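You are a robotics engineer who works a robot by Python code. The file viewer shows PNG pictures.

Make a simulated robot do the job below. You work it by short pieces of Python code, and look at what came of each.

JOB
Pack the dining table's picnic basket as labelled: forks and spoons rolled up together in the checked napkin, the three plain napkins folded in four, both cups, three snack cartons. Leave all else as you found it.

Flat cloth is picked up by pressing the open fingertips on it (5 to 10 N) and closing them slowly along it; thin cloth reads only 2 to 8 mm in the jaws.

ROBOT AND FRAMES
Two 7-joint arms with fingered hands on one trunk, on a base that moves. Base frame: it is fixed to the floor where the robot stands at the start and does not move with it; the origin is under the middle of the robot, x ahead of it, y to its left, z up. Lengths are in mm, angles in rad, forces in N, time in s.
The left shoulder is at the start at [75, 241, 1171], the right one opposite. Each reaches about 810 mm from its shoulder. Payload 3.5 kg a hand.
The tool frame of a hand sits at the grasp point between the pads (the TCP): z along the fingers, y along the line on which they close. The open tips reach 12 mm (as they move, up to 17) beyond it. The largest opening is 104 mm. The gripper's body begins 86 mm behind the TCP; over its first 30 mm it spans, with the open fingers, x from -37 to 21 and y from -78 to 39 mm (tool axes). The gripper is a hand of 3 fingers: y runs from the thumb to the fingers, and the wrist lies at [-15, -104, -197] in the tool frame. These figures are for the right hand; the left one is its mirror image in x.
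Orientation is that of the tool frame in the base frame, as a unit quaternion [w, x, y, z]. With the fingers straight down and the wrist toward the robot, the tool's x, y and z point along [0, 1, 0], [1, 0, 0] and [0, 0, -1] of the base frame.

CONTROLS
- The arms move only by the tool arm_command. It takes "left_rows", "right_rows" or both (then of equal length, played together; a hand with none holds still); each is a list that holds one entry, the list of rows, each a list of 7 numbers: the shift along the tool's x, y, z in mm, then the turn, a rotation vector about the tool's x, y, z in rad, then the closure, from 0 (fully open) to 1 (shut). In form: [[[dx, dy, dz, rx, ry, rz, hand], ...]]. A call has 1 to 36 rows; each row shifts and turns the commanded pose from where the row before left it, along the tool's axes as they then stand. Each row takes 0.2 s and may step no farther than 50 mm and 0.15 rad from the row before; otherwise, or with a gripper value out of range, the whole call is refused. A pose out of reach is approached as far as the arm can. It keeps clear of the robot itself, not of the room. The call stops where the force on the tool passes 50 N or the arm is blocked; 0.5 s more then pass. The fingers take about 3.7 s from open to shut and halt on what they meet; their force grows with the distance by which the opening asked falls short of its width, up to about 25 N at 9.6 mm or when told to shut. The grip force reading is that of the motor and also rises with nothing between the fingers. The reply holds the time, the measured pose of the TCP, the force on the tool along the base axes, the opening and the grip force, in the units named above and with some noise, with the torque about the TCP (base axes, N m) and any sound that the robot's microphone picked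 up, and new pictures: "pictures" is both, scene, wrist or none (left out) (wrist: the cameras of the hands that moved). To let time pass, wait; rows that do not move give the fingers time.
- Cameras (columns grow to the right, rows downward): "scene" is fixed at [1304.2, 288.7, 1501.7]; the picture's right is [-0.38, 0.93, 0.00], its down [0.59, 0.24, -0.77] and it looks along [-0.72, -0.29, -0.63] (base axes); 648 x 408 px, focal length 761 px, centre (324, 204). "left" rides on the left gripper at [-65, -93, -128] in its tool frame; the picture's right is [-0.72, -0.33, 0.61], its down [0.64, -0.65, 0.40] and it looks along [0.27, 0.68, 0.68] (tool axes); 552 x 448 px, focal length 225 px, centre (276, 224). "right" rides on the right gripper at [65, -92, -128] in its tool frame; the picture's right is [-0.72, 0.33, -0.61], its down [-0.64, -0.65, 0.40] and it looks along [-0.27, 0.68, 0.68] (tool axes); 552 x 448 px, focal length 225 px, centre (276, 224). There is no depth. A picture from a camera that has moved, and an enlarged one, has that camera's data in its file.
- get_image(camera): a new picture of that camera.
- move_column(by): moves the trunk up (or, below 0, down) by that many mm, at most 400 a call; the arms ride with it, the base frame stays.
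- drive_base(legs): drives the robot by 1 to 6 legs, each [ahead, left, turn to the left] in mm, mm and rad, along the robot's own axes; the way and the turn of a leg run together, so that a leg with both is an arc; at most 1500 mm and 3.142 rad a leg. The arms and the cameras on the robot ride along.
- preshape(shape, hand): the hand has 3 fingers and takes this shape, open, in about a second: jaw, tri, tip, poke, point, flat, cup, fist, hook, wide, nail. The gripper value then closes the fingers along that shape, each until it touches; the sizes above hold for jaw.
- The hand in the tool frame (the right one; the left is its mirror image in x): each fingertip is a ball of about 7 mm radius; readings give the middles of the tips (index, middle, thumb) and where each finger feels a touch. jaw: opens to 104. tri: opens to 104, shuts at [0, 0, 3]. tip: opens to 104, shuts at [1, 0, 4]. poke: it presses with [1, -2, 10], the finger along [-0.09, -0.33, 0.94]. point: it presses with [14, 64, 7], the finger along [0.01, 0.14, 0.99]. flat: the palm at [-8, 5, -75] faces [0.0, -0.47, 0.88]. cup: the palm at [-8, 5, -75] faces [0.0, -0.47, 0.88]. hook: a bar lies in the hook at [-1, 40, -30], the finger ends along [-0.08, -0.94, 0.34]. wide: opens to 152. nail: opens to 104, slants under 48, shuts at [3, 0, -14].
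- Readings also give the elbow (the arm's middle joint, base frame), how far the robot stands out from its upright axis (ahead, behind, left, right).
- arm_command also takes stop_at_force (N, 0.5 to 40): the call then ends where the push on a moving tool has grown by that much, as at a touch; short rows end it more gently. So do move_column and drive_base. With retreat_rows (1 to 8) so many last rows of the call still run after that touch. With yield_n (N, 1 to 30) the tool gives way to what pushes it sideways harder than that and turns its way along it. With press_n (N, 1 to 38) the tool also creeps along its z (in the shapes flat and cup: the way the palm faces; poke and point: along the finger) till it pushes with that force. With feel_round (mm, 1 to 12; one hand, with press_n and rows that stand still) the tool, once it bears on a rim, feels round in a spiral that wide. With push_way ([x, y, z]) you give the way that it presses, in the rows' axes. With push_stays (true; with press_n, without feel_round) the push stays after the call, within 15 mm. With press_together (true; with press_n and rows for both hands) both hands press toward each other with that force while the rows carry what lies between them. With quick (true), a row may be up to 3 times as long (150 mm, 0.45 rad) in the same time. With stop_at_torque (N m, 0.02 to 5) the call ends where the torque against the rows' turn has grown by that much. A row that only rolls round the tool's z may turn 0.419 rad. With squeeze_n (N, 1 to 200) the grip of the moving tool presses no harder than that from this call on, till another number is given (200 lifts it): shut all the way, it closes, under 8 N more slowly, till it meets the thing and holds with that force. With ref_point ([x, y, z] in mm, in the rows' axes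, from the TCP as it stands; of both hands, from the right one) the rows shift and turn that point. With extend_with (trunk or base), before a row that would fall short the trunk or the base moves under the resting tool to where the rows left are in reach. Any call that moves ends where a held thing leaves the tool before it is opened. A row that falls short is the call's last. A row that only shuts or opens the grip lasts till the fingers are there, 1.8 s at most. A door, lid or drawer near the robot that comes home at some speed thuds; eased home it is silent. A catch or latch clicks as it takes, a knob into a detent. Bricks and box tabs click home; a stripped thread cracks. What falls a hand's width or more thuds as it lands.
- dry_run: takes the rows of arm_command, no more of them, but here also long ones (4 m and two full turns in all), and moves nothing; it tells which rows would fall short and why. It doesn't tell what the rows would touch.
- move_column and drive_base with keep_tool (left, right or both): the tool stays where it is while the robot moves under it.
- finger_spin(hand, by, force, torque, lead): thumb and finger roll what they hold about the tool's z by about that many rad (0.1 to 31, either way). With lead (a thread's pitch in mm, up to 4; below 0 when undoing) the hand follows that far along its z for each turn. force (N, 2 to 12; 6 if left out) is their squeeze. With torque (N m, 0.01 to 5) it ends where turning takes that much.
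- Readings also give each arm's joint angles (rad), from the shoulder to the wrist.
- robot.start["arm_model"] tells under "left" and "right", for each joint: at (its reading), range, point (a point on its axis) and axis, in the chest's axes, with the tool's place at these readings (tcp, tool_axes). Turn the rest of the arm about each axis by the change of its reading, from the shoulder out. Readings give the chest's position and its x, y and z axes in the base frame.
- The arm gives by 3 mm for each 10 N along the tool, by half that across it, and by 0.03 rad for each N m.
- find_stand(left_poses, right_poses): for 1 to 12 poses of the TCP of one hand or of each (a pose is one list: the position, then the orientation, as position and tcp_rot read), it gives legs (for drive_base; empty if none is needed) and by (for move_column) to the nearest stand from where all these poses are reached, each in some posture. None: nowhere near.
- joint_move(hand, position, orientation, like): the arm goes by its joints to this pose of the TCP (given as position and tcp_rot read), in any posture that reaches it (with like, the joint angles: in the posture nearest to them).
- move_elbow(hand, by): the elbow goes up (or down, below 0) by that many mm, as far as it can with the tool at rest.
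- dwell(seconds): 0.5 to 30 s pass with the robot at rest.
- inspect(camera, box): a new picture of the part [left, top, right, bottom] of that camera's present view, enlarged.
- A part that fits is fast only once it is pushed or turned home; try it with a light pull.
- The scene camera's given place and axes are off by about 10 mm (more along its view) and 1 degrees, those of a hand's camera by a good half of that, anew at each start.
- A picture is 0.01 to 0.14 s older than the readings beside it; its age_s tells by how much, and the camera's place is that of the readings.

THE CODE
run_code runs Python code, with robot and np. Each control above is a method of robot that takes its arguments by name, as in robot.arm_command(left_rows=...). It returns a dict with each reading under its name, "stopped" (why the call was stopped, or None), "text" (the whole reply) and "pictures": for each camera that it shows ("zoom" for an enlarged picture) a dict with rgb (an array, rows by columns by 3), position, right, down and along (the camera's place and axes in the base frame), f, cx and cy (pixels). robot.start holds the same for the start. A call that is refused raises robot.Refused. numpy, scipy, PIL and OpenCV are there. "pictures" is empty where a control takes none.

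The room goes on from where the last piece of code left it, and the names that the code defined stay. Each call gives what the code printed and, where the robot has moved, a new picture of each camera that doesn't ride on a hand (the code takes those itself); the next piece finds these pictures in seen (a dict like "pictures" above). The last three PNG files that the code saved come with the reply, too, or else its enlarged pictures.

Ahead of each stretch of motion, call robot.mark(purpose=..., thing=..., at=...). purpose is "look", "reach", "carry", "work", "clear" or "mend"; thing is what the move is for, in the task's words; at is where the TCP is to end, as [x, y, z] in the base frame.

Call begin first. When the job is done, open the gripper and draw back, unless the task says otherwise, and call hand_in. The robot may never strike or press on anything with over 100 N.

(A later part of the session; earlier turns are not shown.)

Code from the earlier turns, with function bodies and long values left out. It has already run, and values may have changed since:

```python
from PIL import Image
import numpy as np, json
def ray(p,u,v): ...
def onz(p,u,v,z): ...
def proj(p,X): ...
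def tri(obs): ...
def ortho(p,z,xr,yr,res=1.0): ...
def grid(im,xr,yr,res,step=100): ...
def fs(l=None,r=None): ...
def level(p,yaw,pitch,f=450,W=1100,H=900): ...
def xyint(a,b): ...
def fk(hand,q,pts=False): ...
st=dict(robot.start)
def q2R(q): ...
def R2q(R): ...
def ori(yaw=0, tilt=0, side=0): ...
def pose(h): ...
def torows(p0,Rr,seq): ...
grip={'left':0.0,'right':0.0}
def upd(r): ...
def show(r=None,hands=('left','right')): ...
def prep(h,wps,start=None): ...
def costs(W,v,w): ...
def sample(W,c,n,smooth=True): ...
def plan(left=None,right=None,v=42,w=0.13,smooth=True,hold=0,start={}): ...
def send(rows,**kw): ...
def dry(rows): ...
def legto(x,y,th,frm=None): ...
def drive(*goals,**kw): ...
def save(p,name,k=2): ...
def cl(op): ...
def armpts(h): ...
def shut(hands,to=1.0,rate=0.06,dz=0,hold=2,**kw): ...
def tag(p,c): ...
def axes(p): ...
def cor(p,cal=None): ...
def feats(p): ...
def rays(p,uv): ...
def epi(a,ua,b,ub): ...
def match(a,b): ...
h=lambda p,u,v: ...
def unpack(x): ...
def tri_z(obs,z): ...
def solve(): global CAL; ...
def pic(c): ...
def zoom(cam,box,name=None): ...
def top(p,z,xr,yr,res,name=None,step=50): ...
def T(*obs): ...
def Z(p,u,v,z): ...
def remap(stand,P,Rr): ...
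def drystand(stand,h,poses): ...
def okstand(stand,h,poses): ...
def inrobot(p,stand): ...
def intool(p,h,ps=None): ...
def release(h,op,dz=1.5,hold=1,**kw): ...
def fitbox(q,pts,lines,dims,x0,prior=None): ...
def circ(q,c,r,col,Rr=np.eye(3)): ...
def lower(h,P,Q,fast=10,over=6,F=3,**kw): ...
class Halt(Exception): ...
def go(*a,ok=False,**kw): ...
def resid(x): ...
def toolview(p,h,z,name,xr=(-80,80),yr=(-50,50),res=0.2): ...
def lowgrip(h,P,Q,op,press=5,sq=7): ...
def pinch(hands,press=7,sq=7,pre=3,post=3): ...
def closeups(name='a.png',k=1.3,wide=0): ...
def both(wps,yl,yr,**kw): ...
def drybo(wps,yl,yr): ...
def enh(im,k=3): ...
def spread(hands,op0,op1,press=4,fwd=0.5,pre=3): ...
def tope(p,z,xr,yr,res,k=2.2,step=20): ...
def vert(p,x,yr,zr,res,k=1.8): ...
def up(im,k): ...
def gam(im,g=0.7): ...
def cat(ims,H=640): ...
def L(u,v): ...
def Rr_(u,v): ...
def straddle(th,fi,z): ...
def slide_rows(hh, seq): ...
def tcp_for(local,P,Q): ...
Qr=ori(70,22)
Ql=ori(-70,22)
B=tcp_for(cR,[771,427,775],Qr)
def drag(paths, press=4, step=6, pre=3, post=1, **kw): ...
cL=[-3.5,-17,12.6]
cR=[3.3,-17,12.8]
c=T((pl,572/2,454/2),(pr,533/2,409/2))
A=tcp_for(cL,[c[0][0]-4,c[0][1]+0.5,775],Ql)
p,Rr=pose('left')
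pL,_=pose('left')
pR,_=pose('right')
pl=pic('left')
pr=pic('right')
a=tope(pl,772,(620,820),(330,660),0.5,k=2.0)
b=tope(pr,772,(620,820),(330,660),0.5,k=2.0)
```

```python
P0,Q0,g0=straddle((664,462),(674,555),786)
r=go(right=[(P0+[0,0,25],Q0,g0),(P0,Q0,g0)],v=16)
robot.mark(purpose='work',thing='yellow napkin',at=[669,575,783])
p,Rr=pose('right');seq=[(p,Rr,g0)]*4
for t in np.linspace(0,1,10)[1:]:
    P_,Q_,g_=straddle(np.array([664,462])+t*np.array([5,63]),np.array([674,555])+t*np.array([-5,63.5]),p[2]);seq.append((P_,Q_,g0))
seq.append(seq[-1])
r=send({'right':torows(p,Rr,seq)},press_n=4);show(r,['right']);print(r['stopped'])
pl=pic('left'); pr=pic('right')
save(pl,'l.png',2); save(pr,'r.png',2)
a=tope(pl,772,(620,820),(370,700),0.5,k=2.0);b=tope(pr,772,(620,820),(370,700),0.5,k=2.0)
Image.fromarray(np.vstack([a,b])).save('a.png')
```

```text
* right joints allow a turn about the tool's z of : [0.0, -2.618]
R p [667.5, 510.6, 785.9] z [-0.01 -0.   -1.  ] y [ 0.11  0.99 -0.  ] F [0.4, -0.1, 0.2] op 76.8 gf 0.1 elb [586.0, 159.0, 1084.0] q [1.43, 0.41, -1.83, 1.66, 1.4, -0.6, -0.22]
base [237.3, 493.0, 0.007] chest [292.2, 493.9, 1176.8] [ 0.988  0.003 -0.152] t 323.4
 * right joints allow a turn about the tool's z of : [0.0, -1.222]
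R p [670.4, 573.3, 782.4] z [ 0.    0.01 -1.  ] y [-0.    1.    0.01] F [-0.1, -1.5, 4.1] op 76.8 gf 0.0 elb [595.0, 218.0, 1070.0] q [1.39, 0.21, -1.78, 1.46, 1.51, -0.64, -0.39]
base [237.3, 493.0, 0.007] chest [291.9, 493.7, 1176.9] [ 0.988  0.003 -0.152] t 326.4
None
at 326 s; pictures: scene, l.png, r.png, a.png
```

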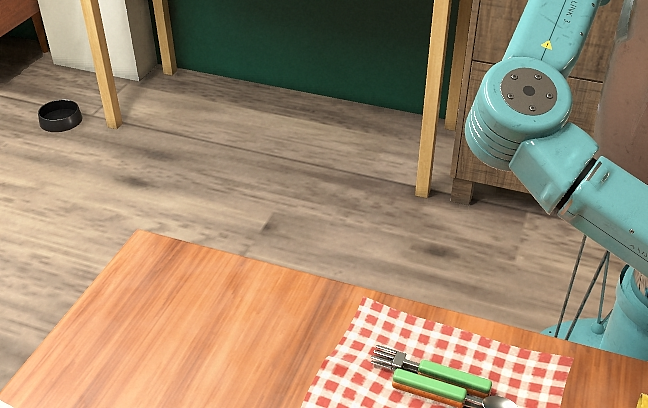

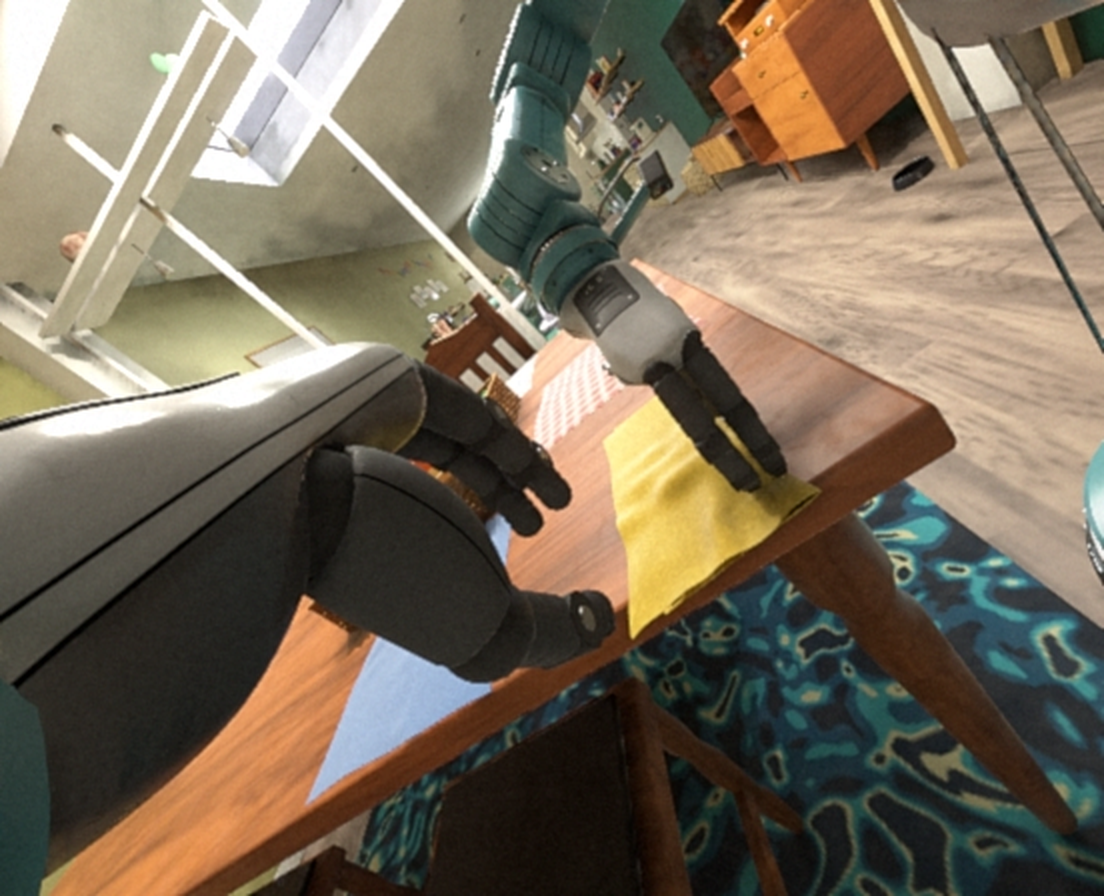

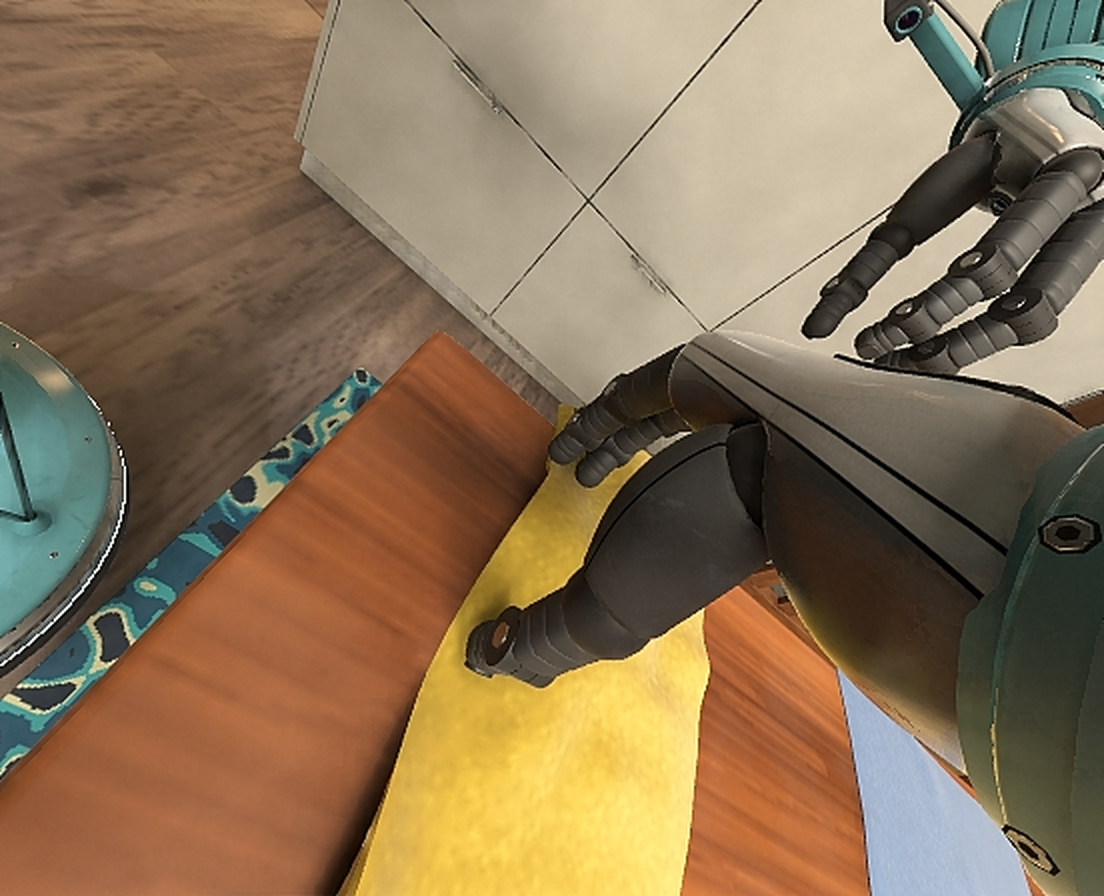

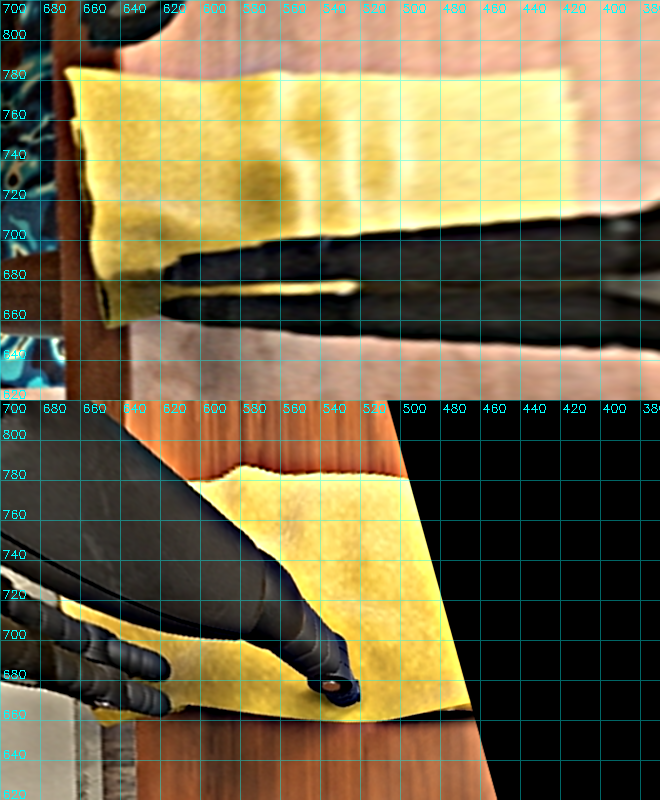

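```python
Qg=ori(-89,60)
L1=[([724,710,830],ori(-88,45),cl(36)),([723,678,786],Qg,cl(36))]
fold=[([723,650,774],Qg),([723,690,840],ori(-89,45)),([723,700,885],ori(-89,25)),([723,640,900],ori(-89,0)),([723,575,850],ori(-89,-25)),([723,535,792],ori(-89,-35))]
print(dry(plan(left=L1+fold)))
robot.mark(purpose='reach',thing='yellow napkin',at=[723,650,774])
pR,RR=pose('right')
r=go(left=L1,right=[(pR+[0,0,35],RR),([700,450,880],ori(80,5),cl(55)),([740,330,900],ori(75,5),cl(35))],v=28,hold=1)
pl=pic('left'); pr=pic('right')
save(pl,'l.png',2); save(pr,'r.png',2)
b=tope(pr,772,(620,820),(370,700),0.5,k=2.0)
Image.fromarray(b).save('a.png')
```

```text
left hand would fall short: row 6, 20, 21 (row 6: the arm is stretched; short by 9.0 mm and 0.017 rad; the last pose is in reach with the trunk moved by -200.0 mm; with extend_with the robot looks for a place from which the rows are in reach)
Traceback (most recent call last):
  File "code128", line 8, in <module>
    r=go(left=L1,right=[(pR+[0,0,35],RR),([700,450,880],ori(80,5),cl(55)),([740,330,900],ori(75,5),cl(35))],v=28,hold=1)
  File "code64", line 8, in go
    r=_go(*a,**kw)
  File "code13", line 72, in go
    if 'fall short' in t: raise RuntimeError(t)
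                          ^^^^^^^^^^^^^^^^^^^^^
RuntimeError: left hand would fall short: row 12, 13 (row 12: the arm is stretched; short by 5.0 mm and 0.017 rad; the last pose is in reach with the trunk moved by -100.0 mm; with extend_with the robot looks for a place from which the rows are in reach)
at 326 s; pictures: scene
```

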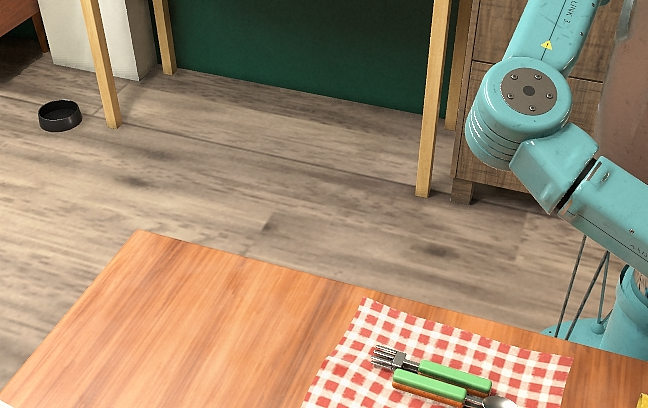

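```python
for stand in [(290,493,0),(330,493,0),(360,490,0),(360,490,-0.2),(340,530,0)]:
    for tl in (60,):
        Qg=ori(-89,tl)
        poses=[([724,710,830],ori(-88,45)),([723,678,786],Qg),([723,650,774],Qg),([723,690,840],ori(-89,45)),([723,700,885],ori(-89,25)),([723,640,900],ori(-89,0)),([723,575,850],ori(-89,-20)),([723,535,792],ori(-89,-30))]
        print(stand,tl,drystand(stand,'left',[(np.array(P,float),Q) for P,Q in poses]))
```

```text
(290, 493, 0) 60 left hand would fall short: row 8 (row 8: the arm would meet the other arm; short by 35.0 mm and 0.087 rad; the last pose is in reach with the trunk moved by -200.0 mm; w
(330, 493, 0) 60 left hand would fall short: row 8 (row 8: the arm would meet the other arm; short by 25.0 mm and 0.07 rad; the last pose is in reach with the trunk moved by -100.0 mm; wi
(360, 490, 0) 60 every row is in reach
(360, 490, -0.2) 60 every row is in reach
(340, 530, 0) 60 left hand would fall short: row 8 (row 8: the arm would meet the other arm; short by 48.0 mm and 0.122 rad; the last pose is in reach with the trunk moved by -100.0 mm; w
at 326 s; pictures: scene
```

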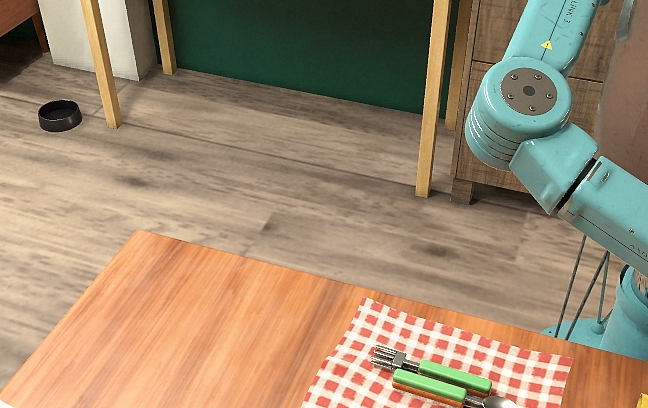

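```python
print(Z(pl,1066/2,828/2,8), Z(pl,1075/2,815/2,8), st['stands out'])
for z in (100,200,300,500,700): print(z, Z(pl,1010/2,750/2,z), Z(pl,850/2,560/2,z))
```

```text
[684.9 549.4   8. ] [666.7 540.4   8. ] [550.0, 240.0, 540.0, 340.0]
100 [676.3 495.9 100. ] [683.7 130.9 100. ]
200 [674.5 536.7 200. ] [681.1 214.3 200. ]
300 [672.8 577.5 300. ] [678.5 297.6 300. ]
500 [669.3 659.1 500. ] [673.2 464.2 500. ]
700 [665.8 740.7 700. ] [668.  630.9 700. ]
at 326 s; pictures: none, as the robot has not moved
```

```python
robot.mark(purpose='clear',thing='yellow napkin',at=[740,300,910])
pR,RR=pose('right')
r=go(right=[(pR+[0,0,35],RR),([700,450,880],ori(80,5),cl(55)),([740,300,910],ori(75,5),cl(35))],v=34)
robot.mark(purpose='reach',thing='yellow napkin',at=[723,650,774])
r=drive((370,490,0),keep_tool='both')
Qg=ori(-89,60)
L1=[([724,710,830],ori(-88,45),cl(36)),([723,678,786],Qg,cl(36))]
print(dry(plan(left=L1+fold)))
r=go(left=L1,v=24,hold=1)
pl=pic('left'); pr=pic('right')
save(pl,'l.png',2); save(pr,'r.png',2)
b=tope(pr,772,(620,820),(370,700),0.5,k=2.0)
Image.fromarray(b).save('a.png')
```

```text
* right joints allow a turn about the tool's z of : [3.142, -2.443]
R p [738.9, 301.0, 909.3] z [ 0.02  0.08 -1.  ] y [0.25 0.96 0.09] F [0.1, -0.1, -0.5] op 35.0 gf 0.1 elb [498.0, 17.0, 1137.0] q [1.53, 1.0, -1.56, 1.72, 1.94, -0.86, -0.8]
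base [237.3, 493.0, 0.007] chest [292.4, 493.9, 1176.3] [ 0.988  0.003 -0.152] t 329.3
L p [741.4, 719.5, 878.3] z [ 0.03 -0.42 -0.91] y [ 0.08 -0.91  0.42] F [-0.5, -2.6, 1.4] op 35.7 gf 0.1 elb [542.0, 1018.0, 1169.0] q [1.88, 1.33, -2.33, 1.94, -0.32, 0.71, 1.25]
R p [740.4, 300.2, 909.5] z [ 0.03  0.08 -1.  ] y [0.26 0.96 0.09] F [0.6, -0.1, -0.3] op 35.0 gf 0.2 elb [549.0, -34.0, 1149.0] q [1.51, 1.3, -1.64, 2.28, 1.66, -0.72, -0.47]
base [373.8, 486.0, -0.002] chest [426.1, 489.8, 1176.9] [ 0.988 -0.004 -0.152] t 332.6
every row is in reach
 * left joints allow a turn about the tool's z of : [3.84, -1.745]
L p [722.5, 678.1, 786.3] z [ 0.02 -0.87 -0.5 ] y [ 0.01 -0.5   0.87] F [-2.8, -5.3, 3.5] op 36.0 gf 0.1 elb [601.0, 952.0, 1036.0] q [1.05, 0.91, -2.0, 1.24, 0.34, 1.39, 0.46]
base [373.8, 486.0, -0.0] chest [425.7, 489.9, 1176.7] [ 0.988 -0.004 -0.152] t 334.8
at 335 s; pictures: scene, l.png, r.png, a.png
```

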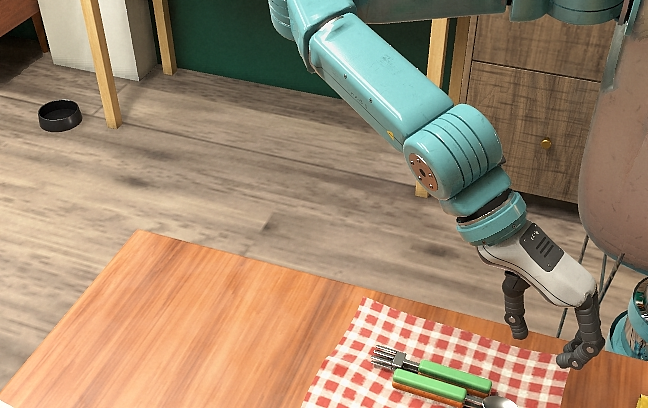

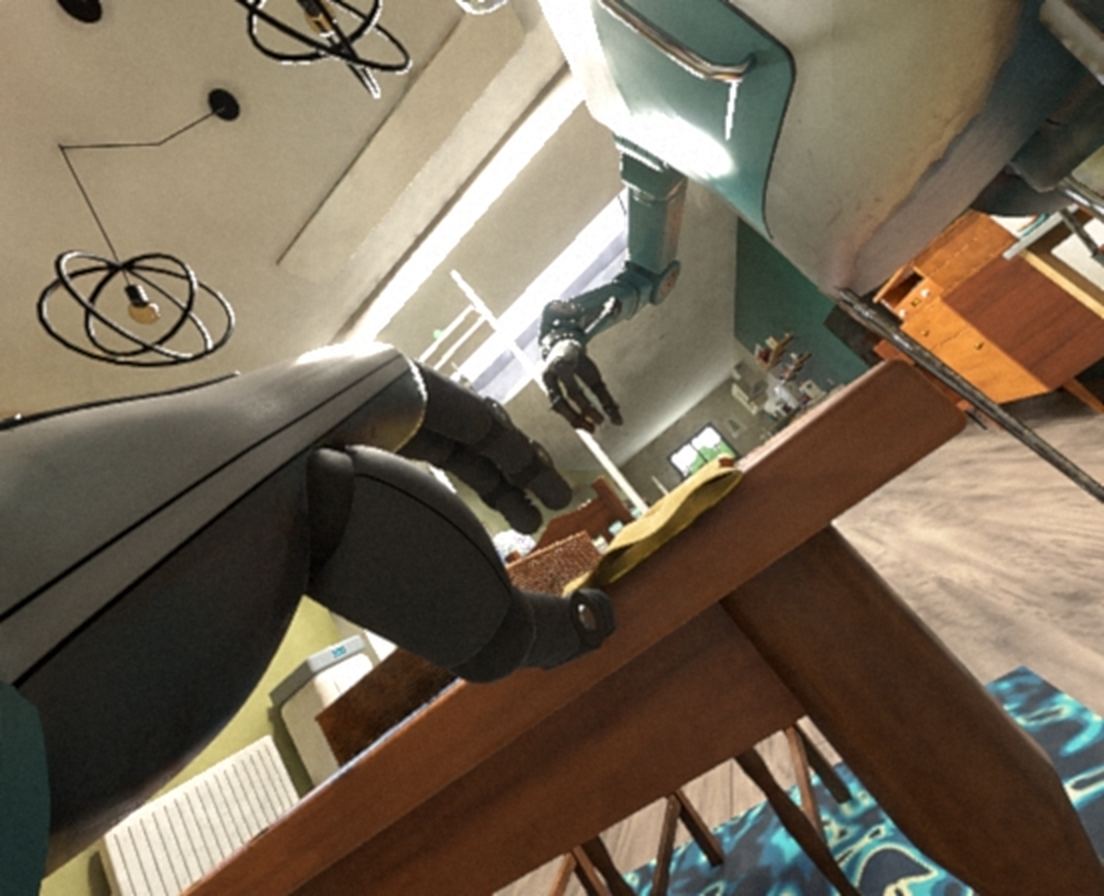

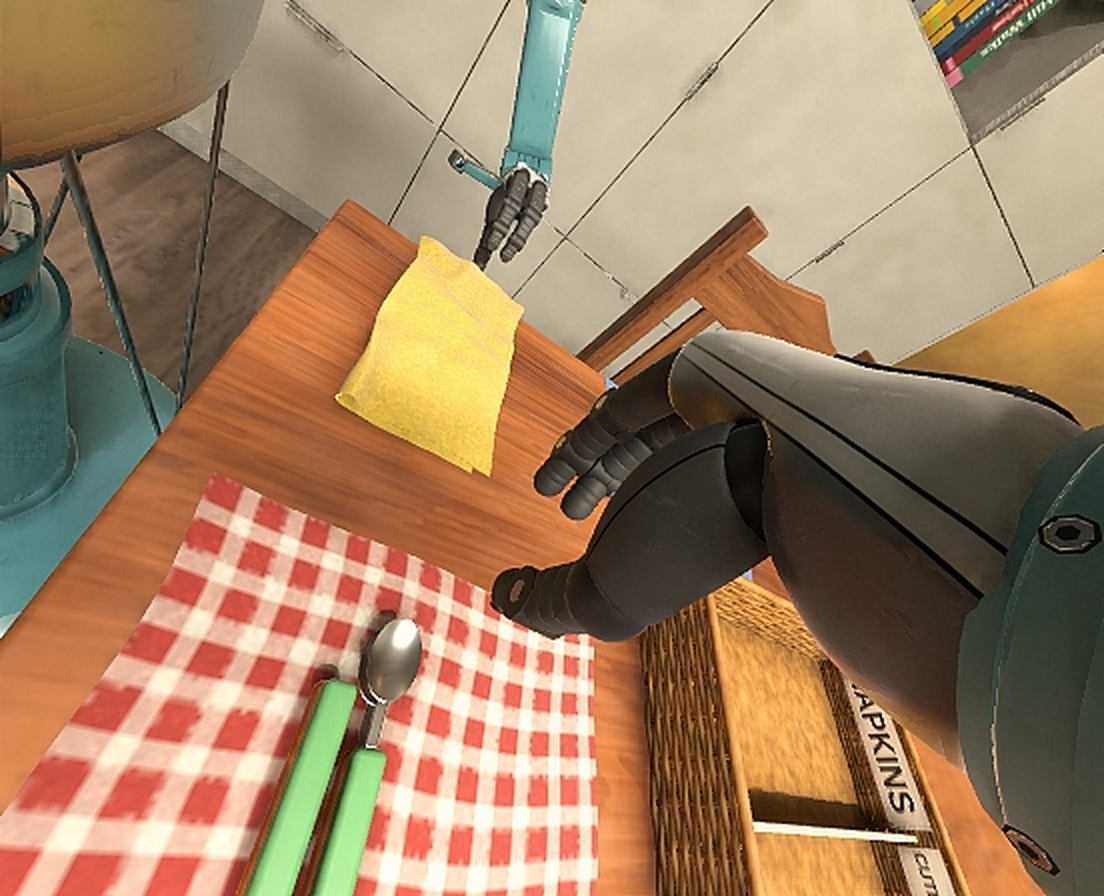

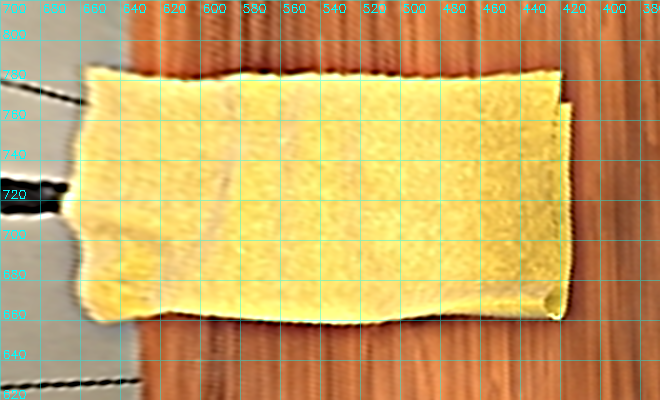

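```python
zl0=zoom('left',[250,205,390,320])
r=go(left=[([720,660,776],Qg,cl(30)),([720,651,774.5],Qg,cl(24))],v=8,hold=1)
zl=zoom('left',[240,205,380,320]);zr=zoom('right',[190,80,300,170])
Image.fromarray(cat([gam(zl0['rgb'],0.7),gam(zl['rgb'],0.7)],640)).save('l.png');save(zr,'r.png',1.4)
p,Rr=pose('left');print([(p+Rr@np.array(t)).round(1) for t in st['left_fingertips']])
```

```text
* left joints allow a turn about the tool's z of : [3.84, -1.745]
L p [720.1, 650.9, 774.8] z [ 0.02 -0.87 -0.5 ] y [ 0.01 -0.5   0.87] F [-2.5, -5.3, 3.8] op 22.4 gf 0.1 elb [605.0, 941.0, 1024.0] q [1.02, 0.86, -1.98, 1.25, 0.35, 1.33, 0.43]
base [373.8, 486.0, -0.002] chest [425.7, 489.9, 1176.7] [ 0.988 -0.004 -0.152] t 336.7
[array([713.7, 638.2, 788.2]), array([731.3, 638. , 788.6]), array([719.7, 657. , 760.2])]
at 337 s; pictures: scene, l.png, r.png
```

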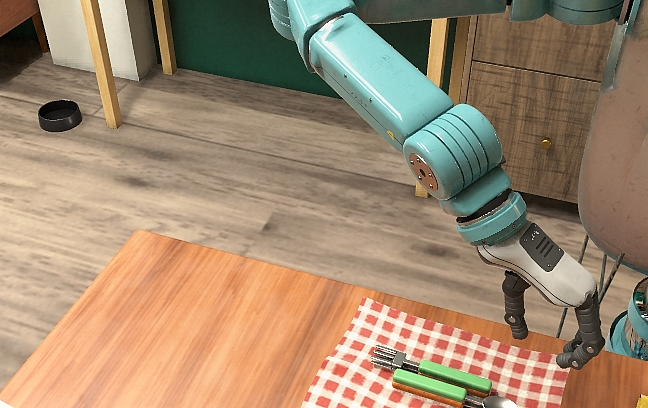

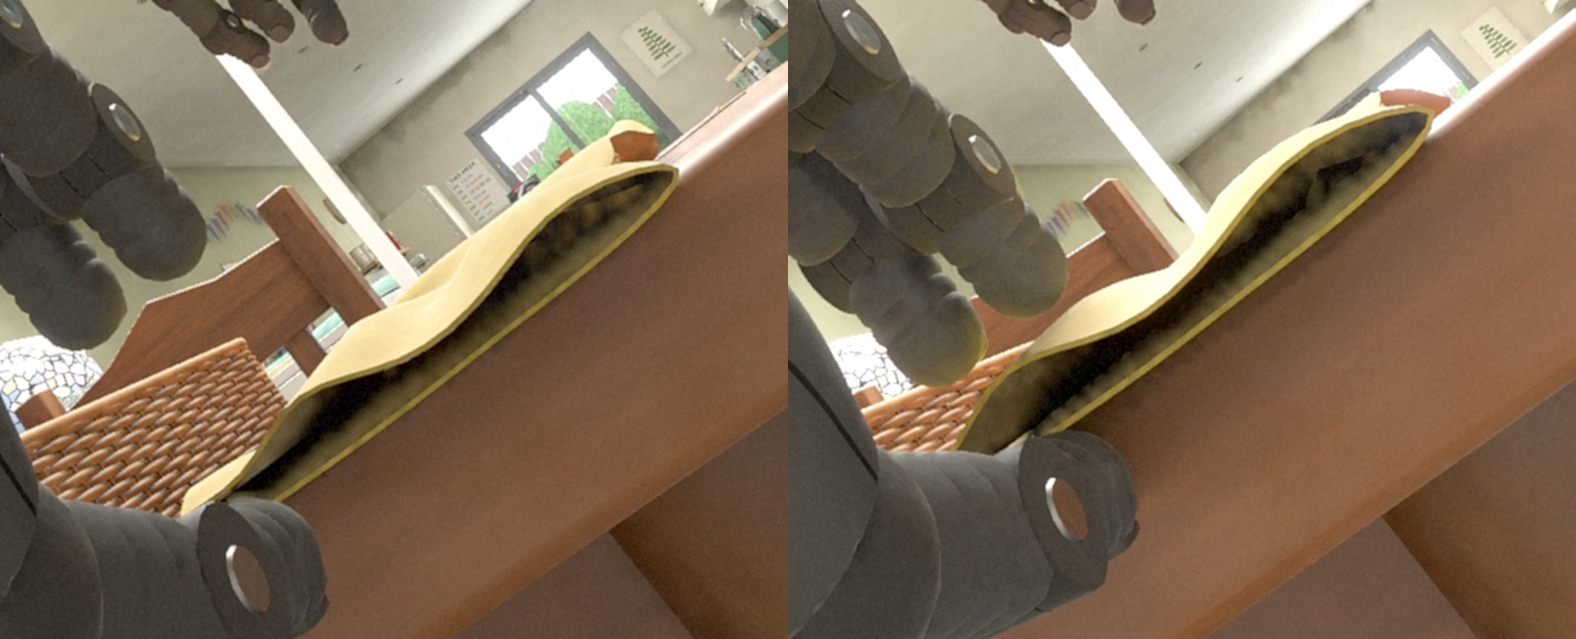

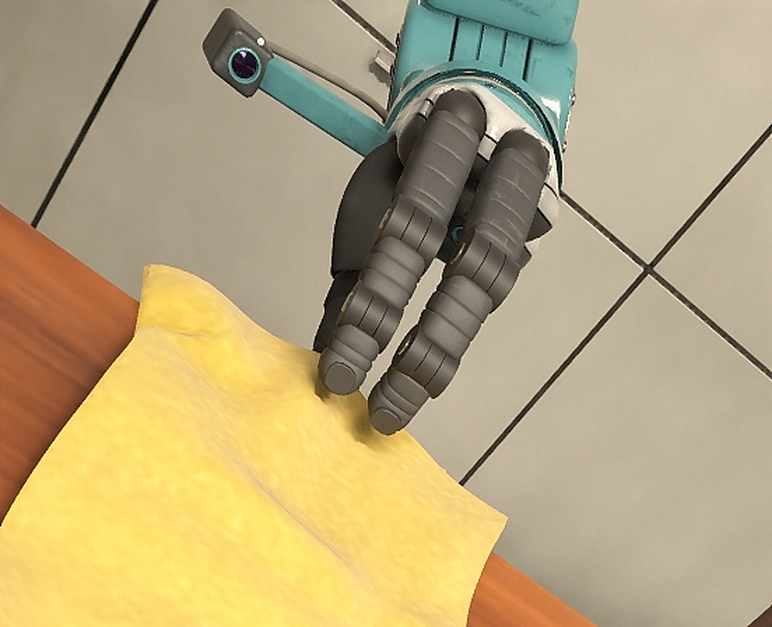

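```python
robot.mark(purpose='work',thing='yellow napkin',at=[720,541,790])
p,Rr=pose('left');d=Rr.T@np.array([0,-2,0.])
r=send({'left':[[*map(float,d),0,0,0,grip['left']],[0,0,0,0,0,0,1.0],[0,0,0,0,0,0,1.0]]},squeeze_n=12);show(r,['left']);print(st['left_fingertips'])
r=go(left=[([720,672,805],ori(-89,52)),([720,712,858],ori(-89,36))],v=14,hold=1,squeeze_n=12)
pl=pic('left'); pr=pic('right')
save(pl,'l.png',2); zr=zoom('right',[160,40,330,260]);save(zr,'r.png',1.6)
b=tope(pr,772,(620,820),(400,730),0.5,k=2.0)
Image.fromarray(b).save('a.png')
```

```text
* left_mean force : [-2.55, -4.77, 6.48]
 * right_mean force : [0.53, 0.09, -0.44]
 * left joints allow a turn about the tool's z of : [3.84, -1.745]
L p [720.5, 649.4, 775.1] z [ 0.02 -0.87 -0.5 ] y [ 0.01 -0.5   0.87] F [-2.5, -4.9, 6.7] op 0.0 gf 11.6 elb [605.0, 940.0, 1024.0] q [1.02, 0.86, -1.98, 1.25, 0.35, 1.33, 0.43]
base [373.8, 486.0, -0.002] chest [425.6, 489.9, 1176.7] [ 0.988 -0.004 -0.152] t 338.9
[[-6.0, 4.8, 5.0], [10.2, 5.5, 5.4], [0.4, -8.3, 4.5]]
 * left joints allow a turn about the tool's z of : [3.665, -1.047]
L p [720.6, 711.6, 856.9] z [ 0.01 -0.59 -0.81] y [ 0.02 -0.81  0.59] F [-0.7, -3.2, 2.0] op 0.0 gf 12.0 elb [549.0, 1013.0, 1141.0] q [1.57, 1.3, -2.16, 1.81, -0.07, 0.88, 0.9]
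base [373.8, 486.0, -0.002] chest [425.9, 489.9, 1176.3] [ 0.988 -0.004 -0.152] t 341.4
at 341 s; pictures: scene, l.png, r.png, a.png
```

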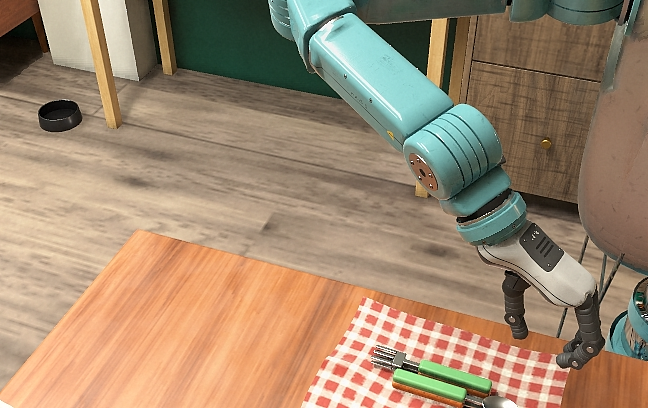

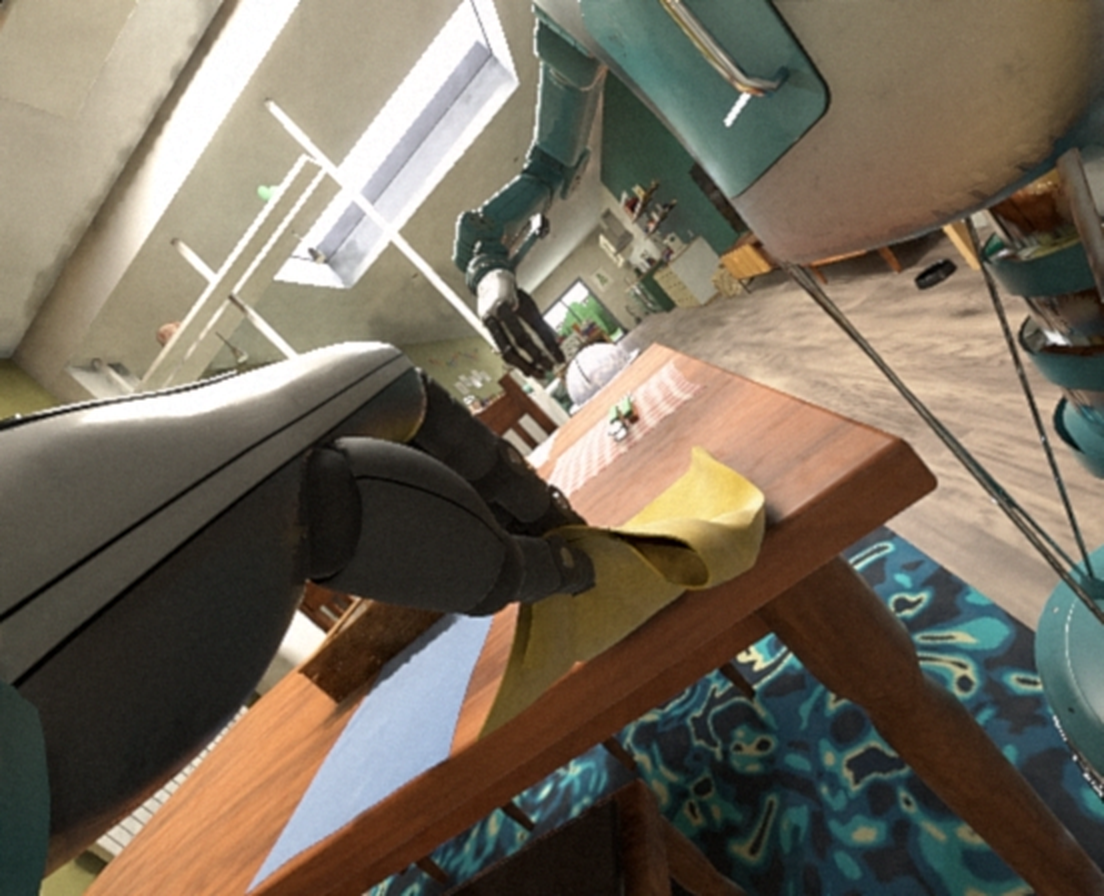

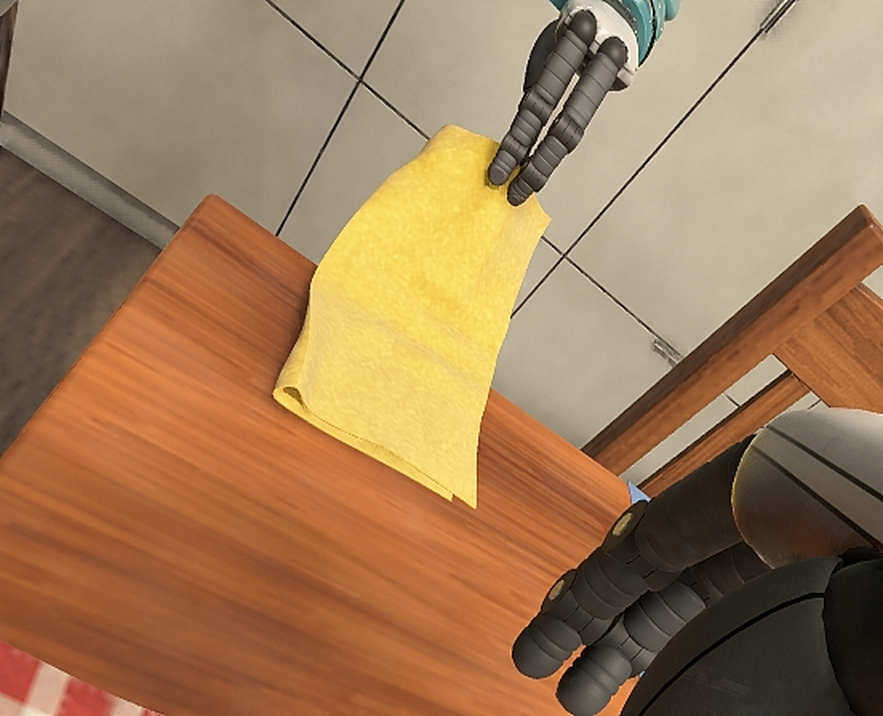

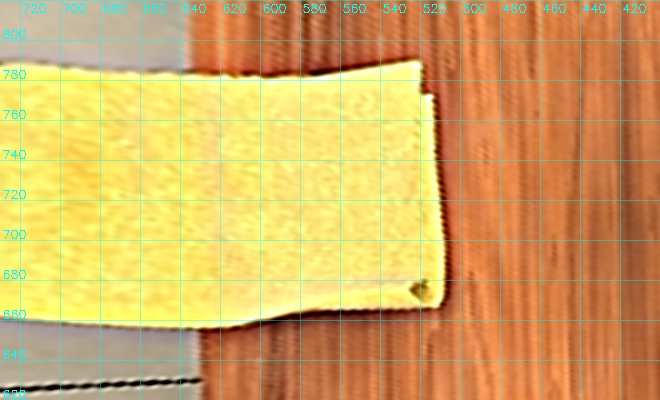

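```python
W=[(729,874,33),(705,897,25),(662,903,10),(618,886,-10),(585,856,-24)]
r=go(left=[([721,y,z],ori(-89,t)) for y,z,t in W],v=16,hold=1,squeeze_n=12)
pl=pic('left'); pr=pic('right')
save(pl,'l.png',2); zr=zoom('right',[150,20,330,260]);save(zr,'r.png',1.6)
b=tope(pr,772,(620,820),(400,730),0.5,k=2.0);a=tope(pl,772,(620,820),(400,730),0.5,k=2.0)
Image.fromarray(np.vstack([a,b])).save('a.png')
```

```text
* left joints allow a turn about the tool's z of : [6.109, -0.349]
L p [720.3, 585.7, 855.9] z [-0.01  0.41 -0.91] y [ 0.02 -0.91 -0.41] F [2.5, 0.2, -1.2] op 0.0 gf 12.4 elb [668.0, 867.0, 1017.0] q [1.07, 0.56, -1.2, 2.14, -2.02, 1.61, 3.01]
base [373.8, 486.0, -0.0] chest [426.0, 489.8, 1175.9] [ 0.988 -0.004 -0.153] t 345.1
at 345 s; pictures: scene, l.png, r.png, a.png
```

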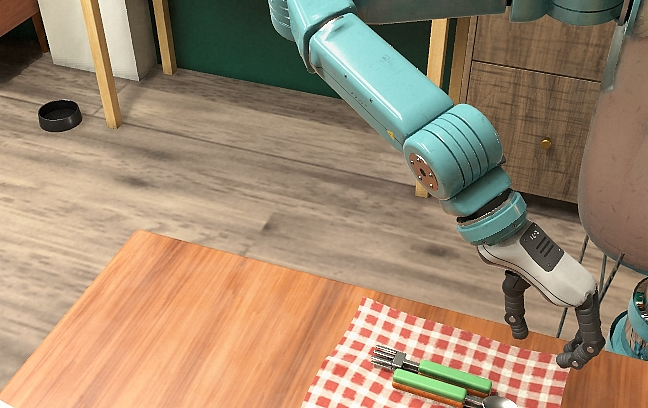

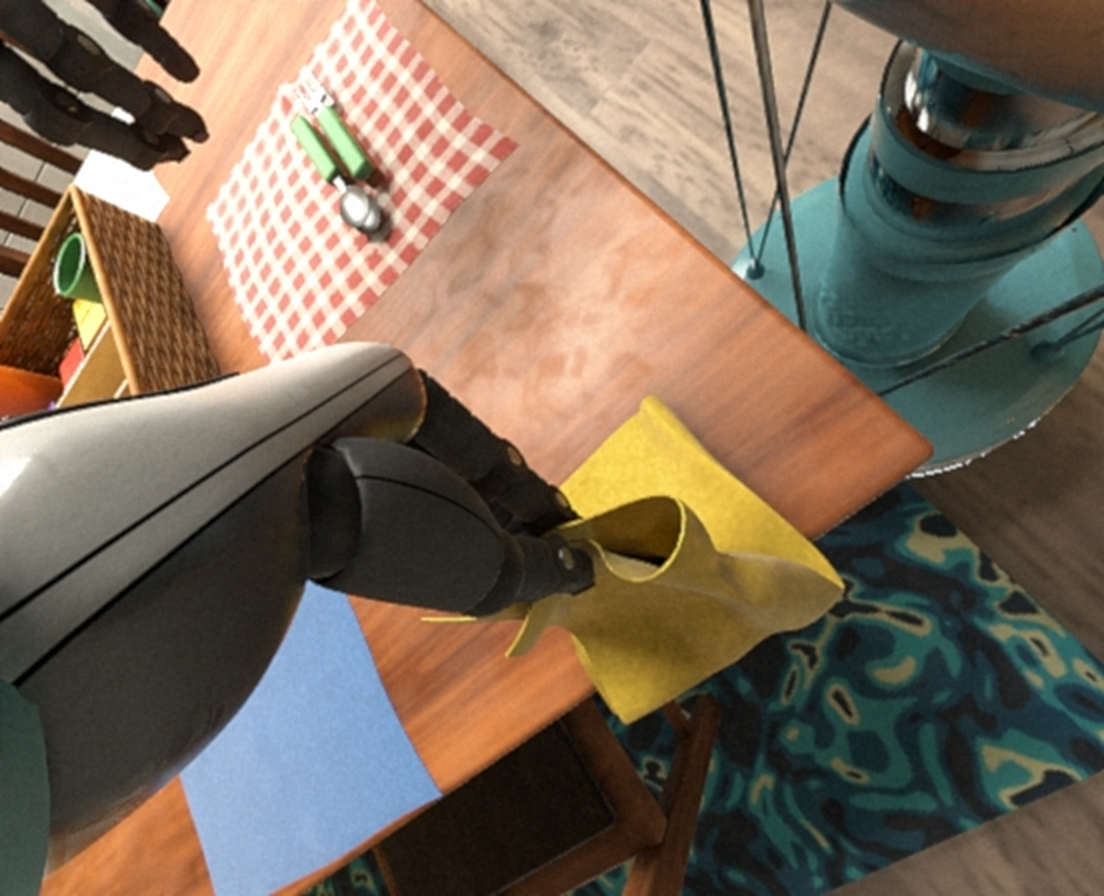

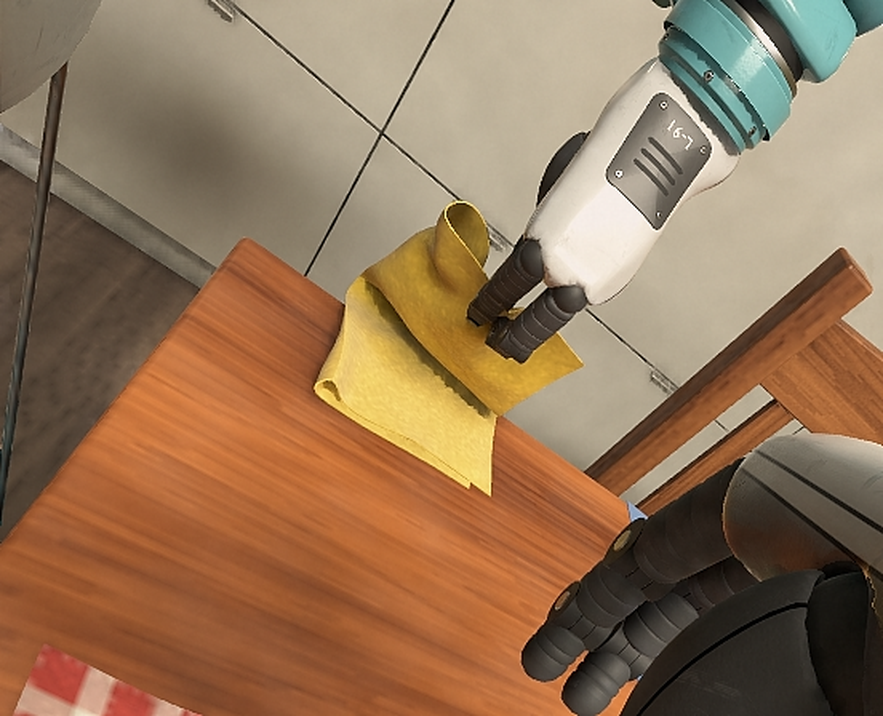

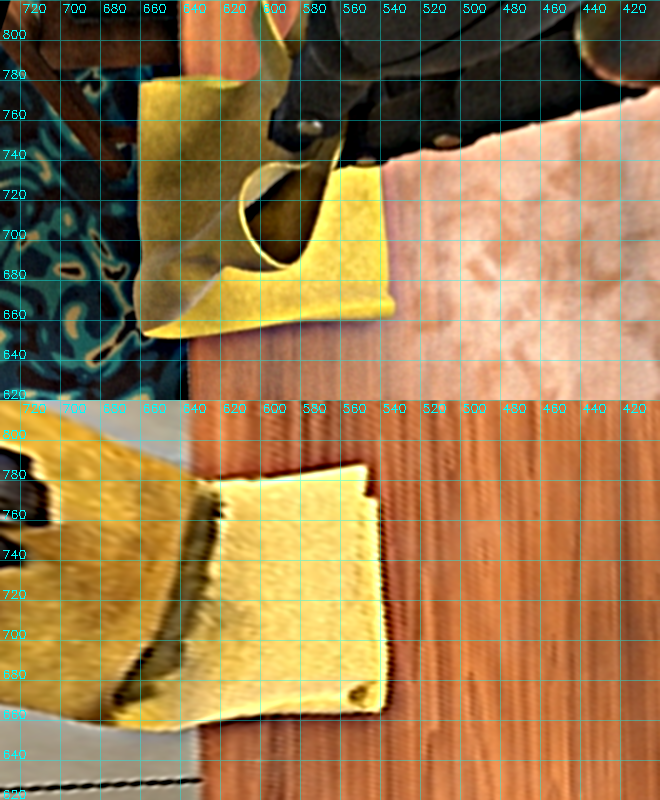

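```python
W=[(564,828,-30),(551,803,-35),(548,794,-36)]
print(dry(plan(left=[([722,y,z],ori(-89,t)) for y,z,t in W])))
r=go(left=[([722,y,z],ori(-89,t)) for y,z,t in W],v=10,hold=1,squeeze_n=12)
pl=pic('left'); pr=pic('right')
save(pl,'l.png',2); zr=zoom('right',[170,60,330,240]);save(zr,'r.png',1.6)
b=tope(pr,772,(620,820),(400,730),0.5,k=2.0);a=tope(pl,772,(620,820),(400,730),0.5,k=2.0)
Image.fromarray(np.vstack([a,b])).save('a.png')
```

```text
every row is in reach
 * left joints allow a turn about the tool's z of : [1.92, -0.349]
L p [721.7, 547.3, 794.0] z [-0.01  0.59 -0.81] y [ 0.01 -0.81 -0.59] F [2.7, -0.2, -1.6] op 0.0 gf 12.1 elb [674.0, 787.0, 982.0] q [1.0, 0.28, -1.33, 1.86, -2.24, 1.74, 3.01]
base [373.8, 486.0, -0.002] chest [425.6, 489.9, 1177.2] [ 0.988 -0.004 -0.152] t 347.8
at 348 s; pictures: scene, l.png, r.png, a.png
```

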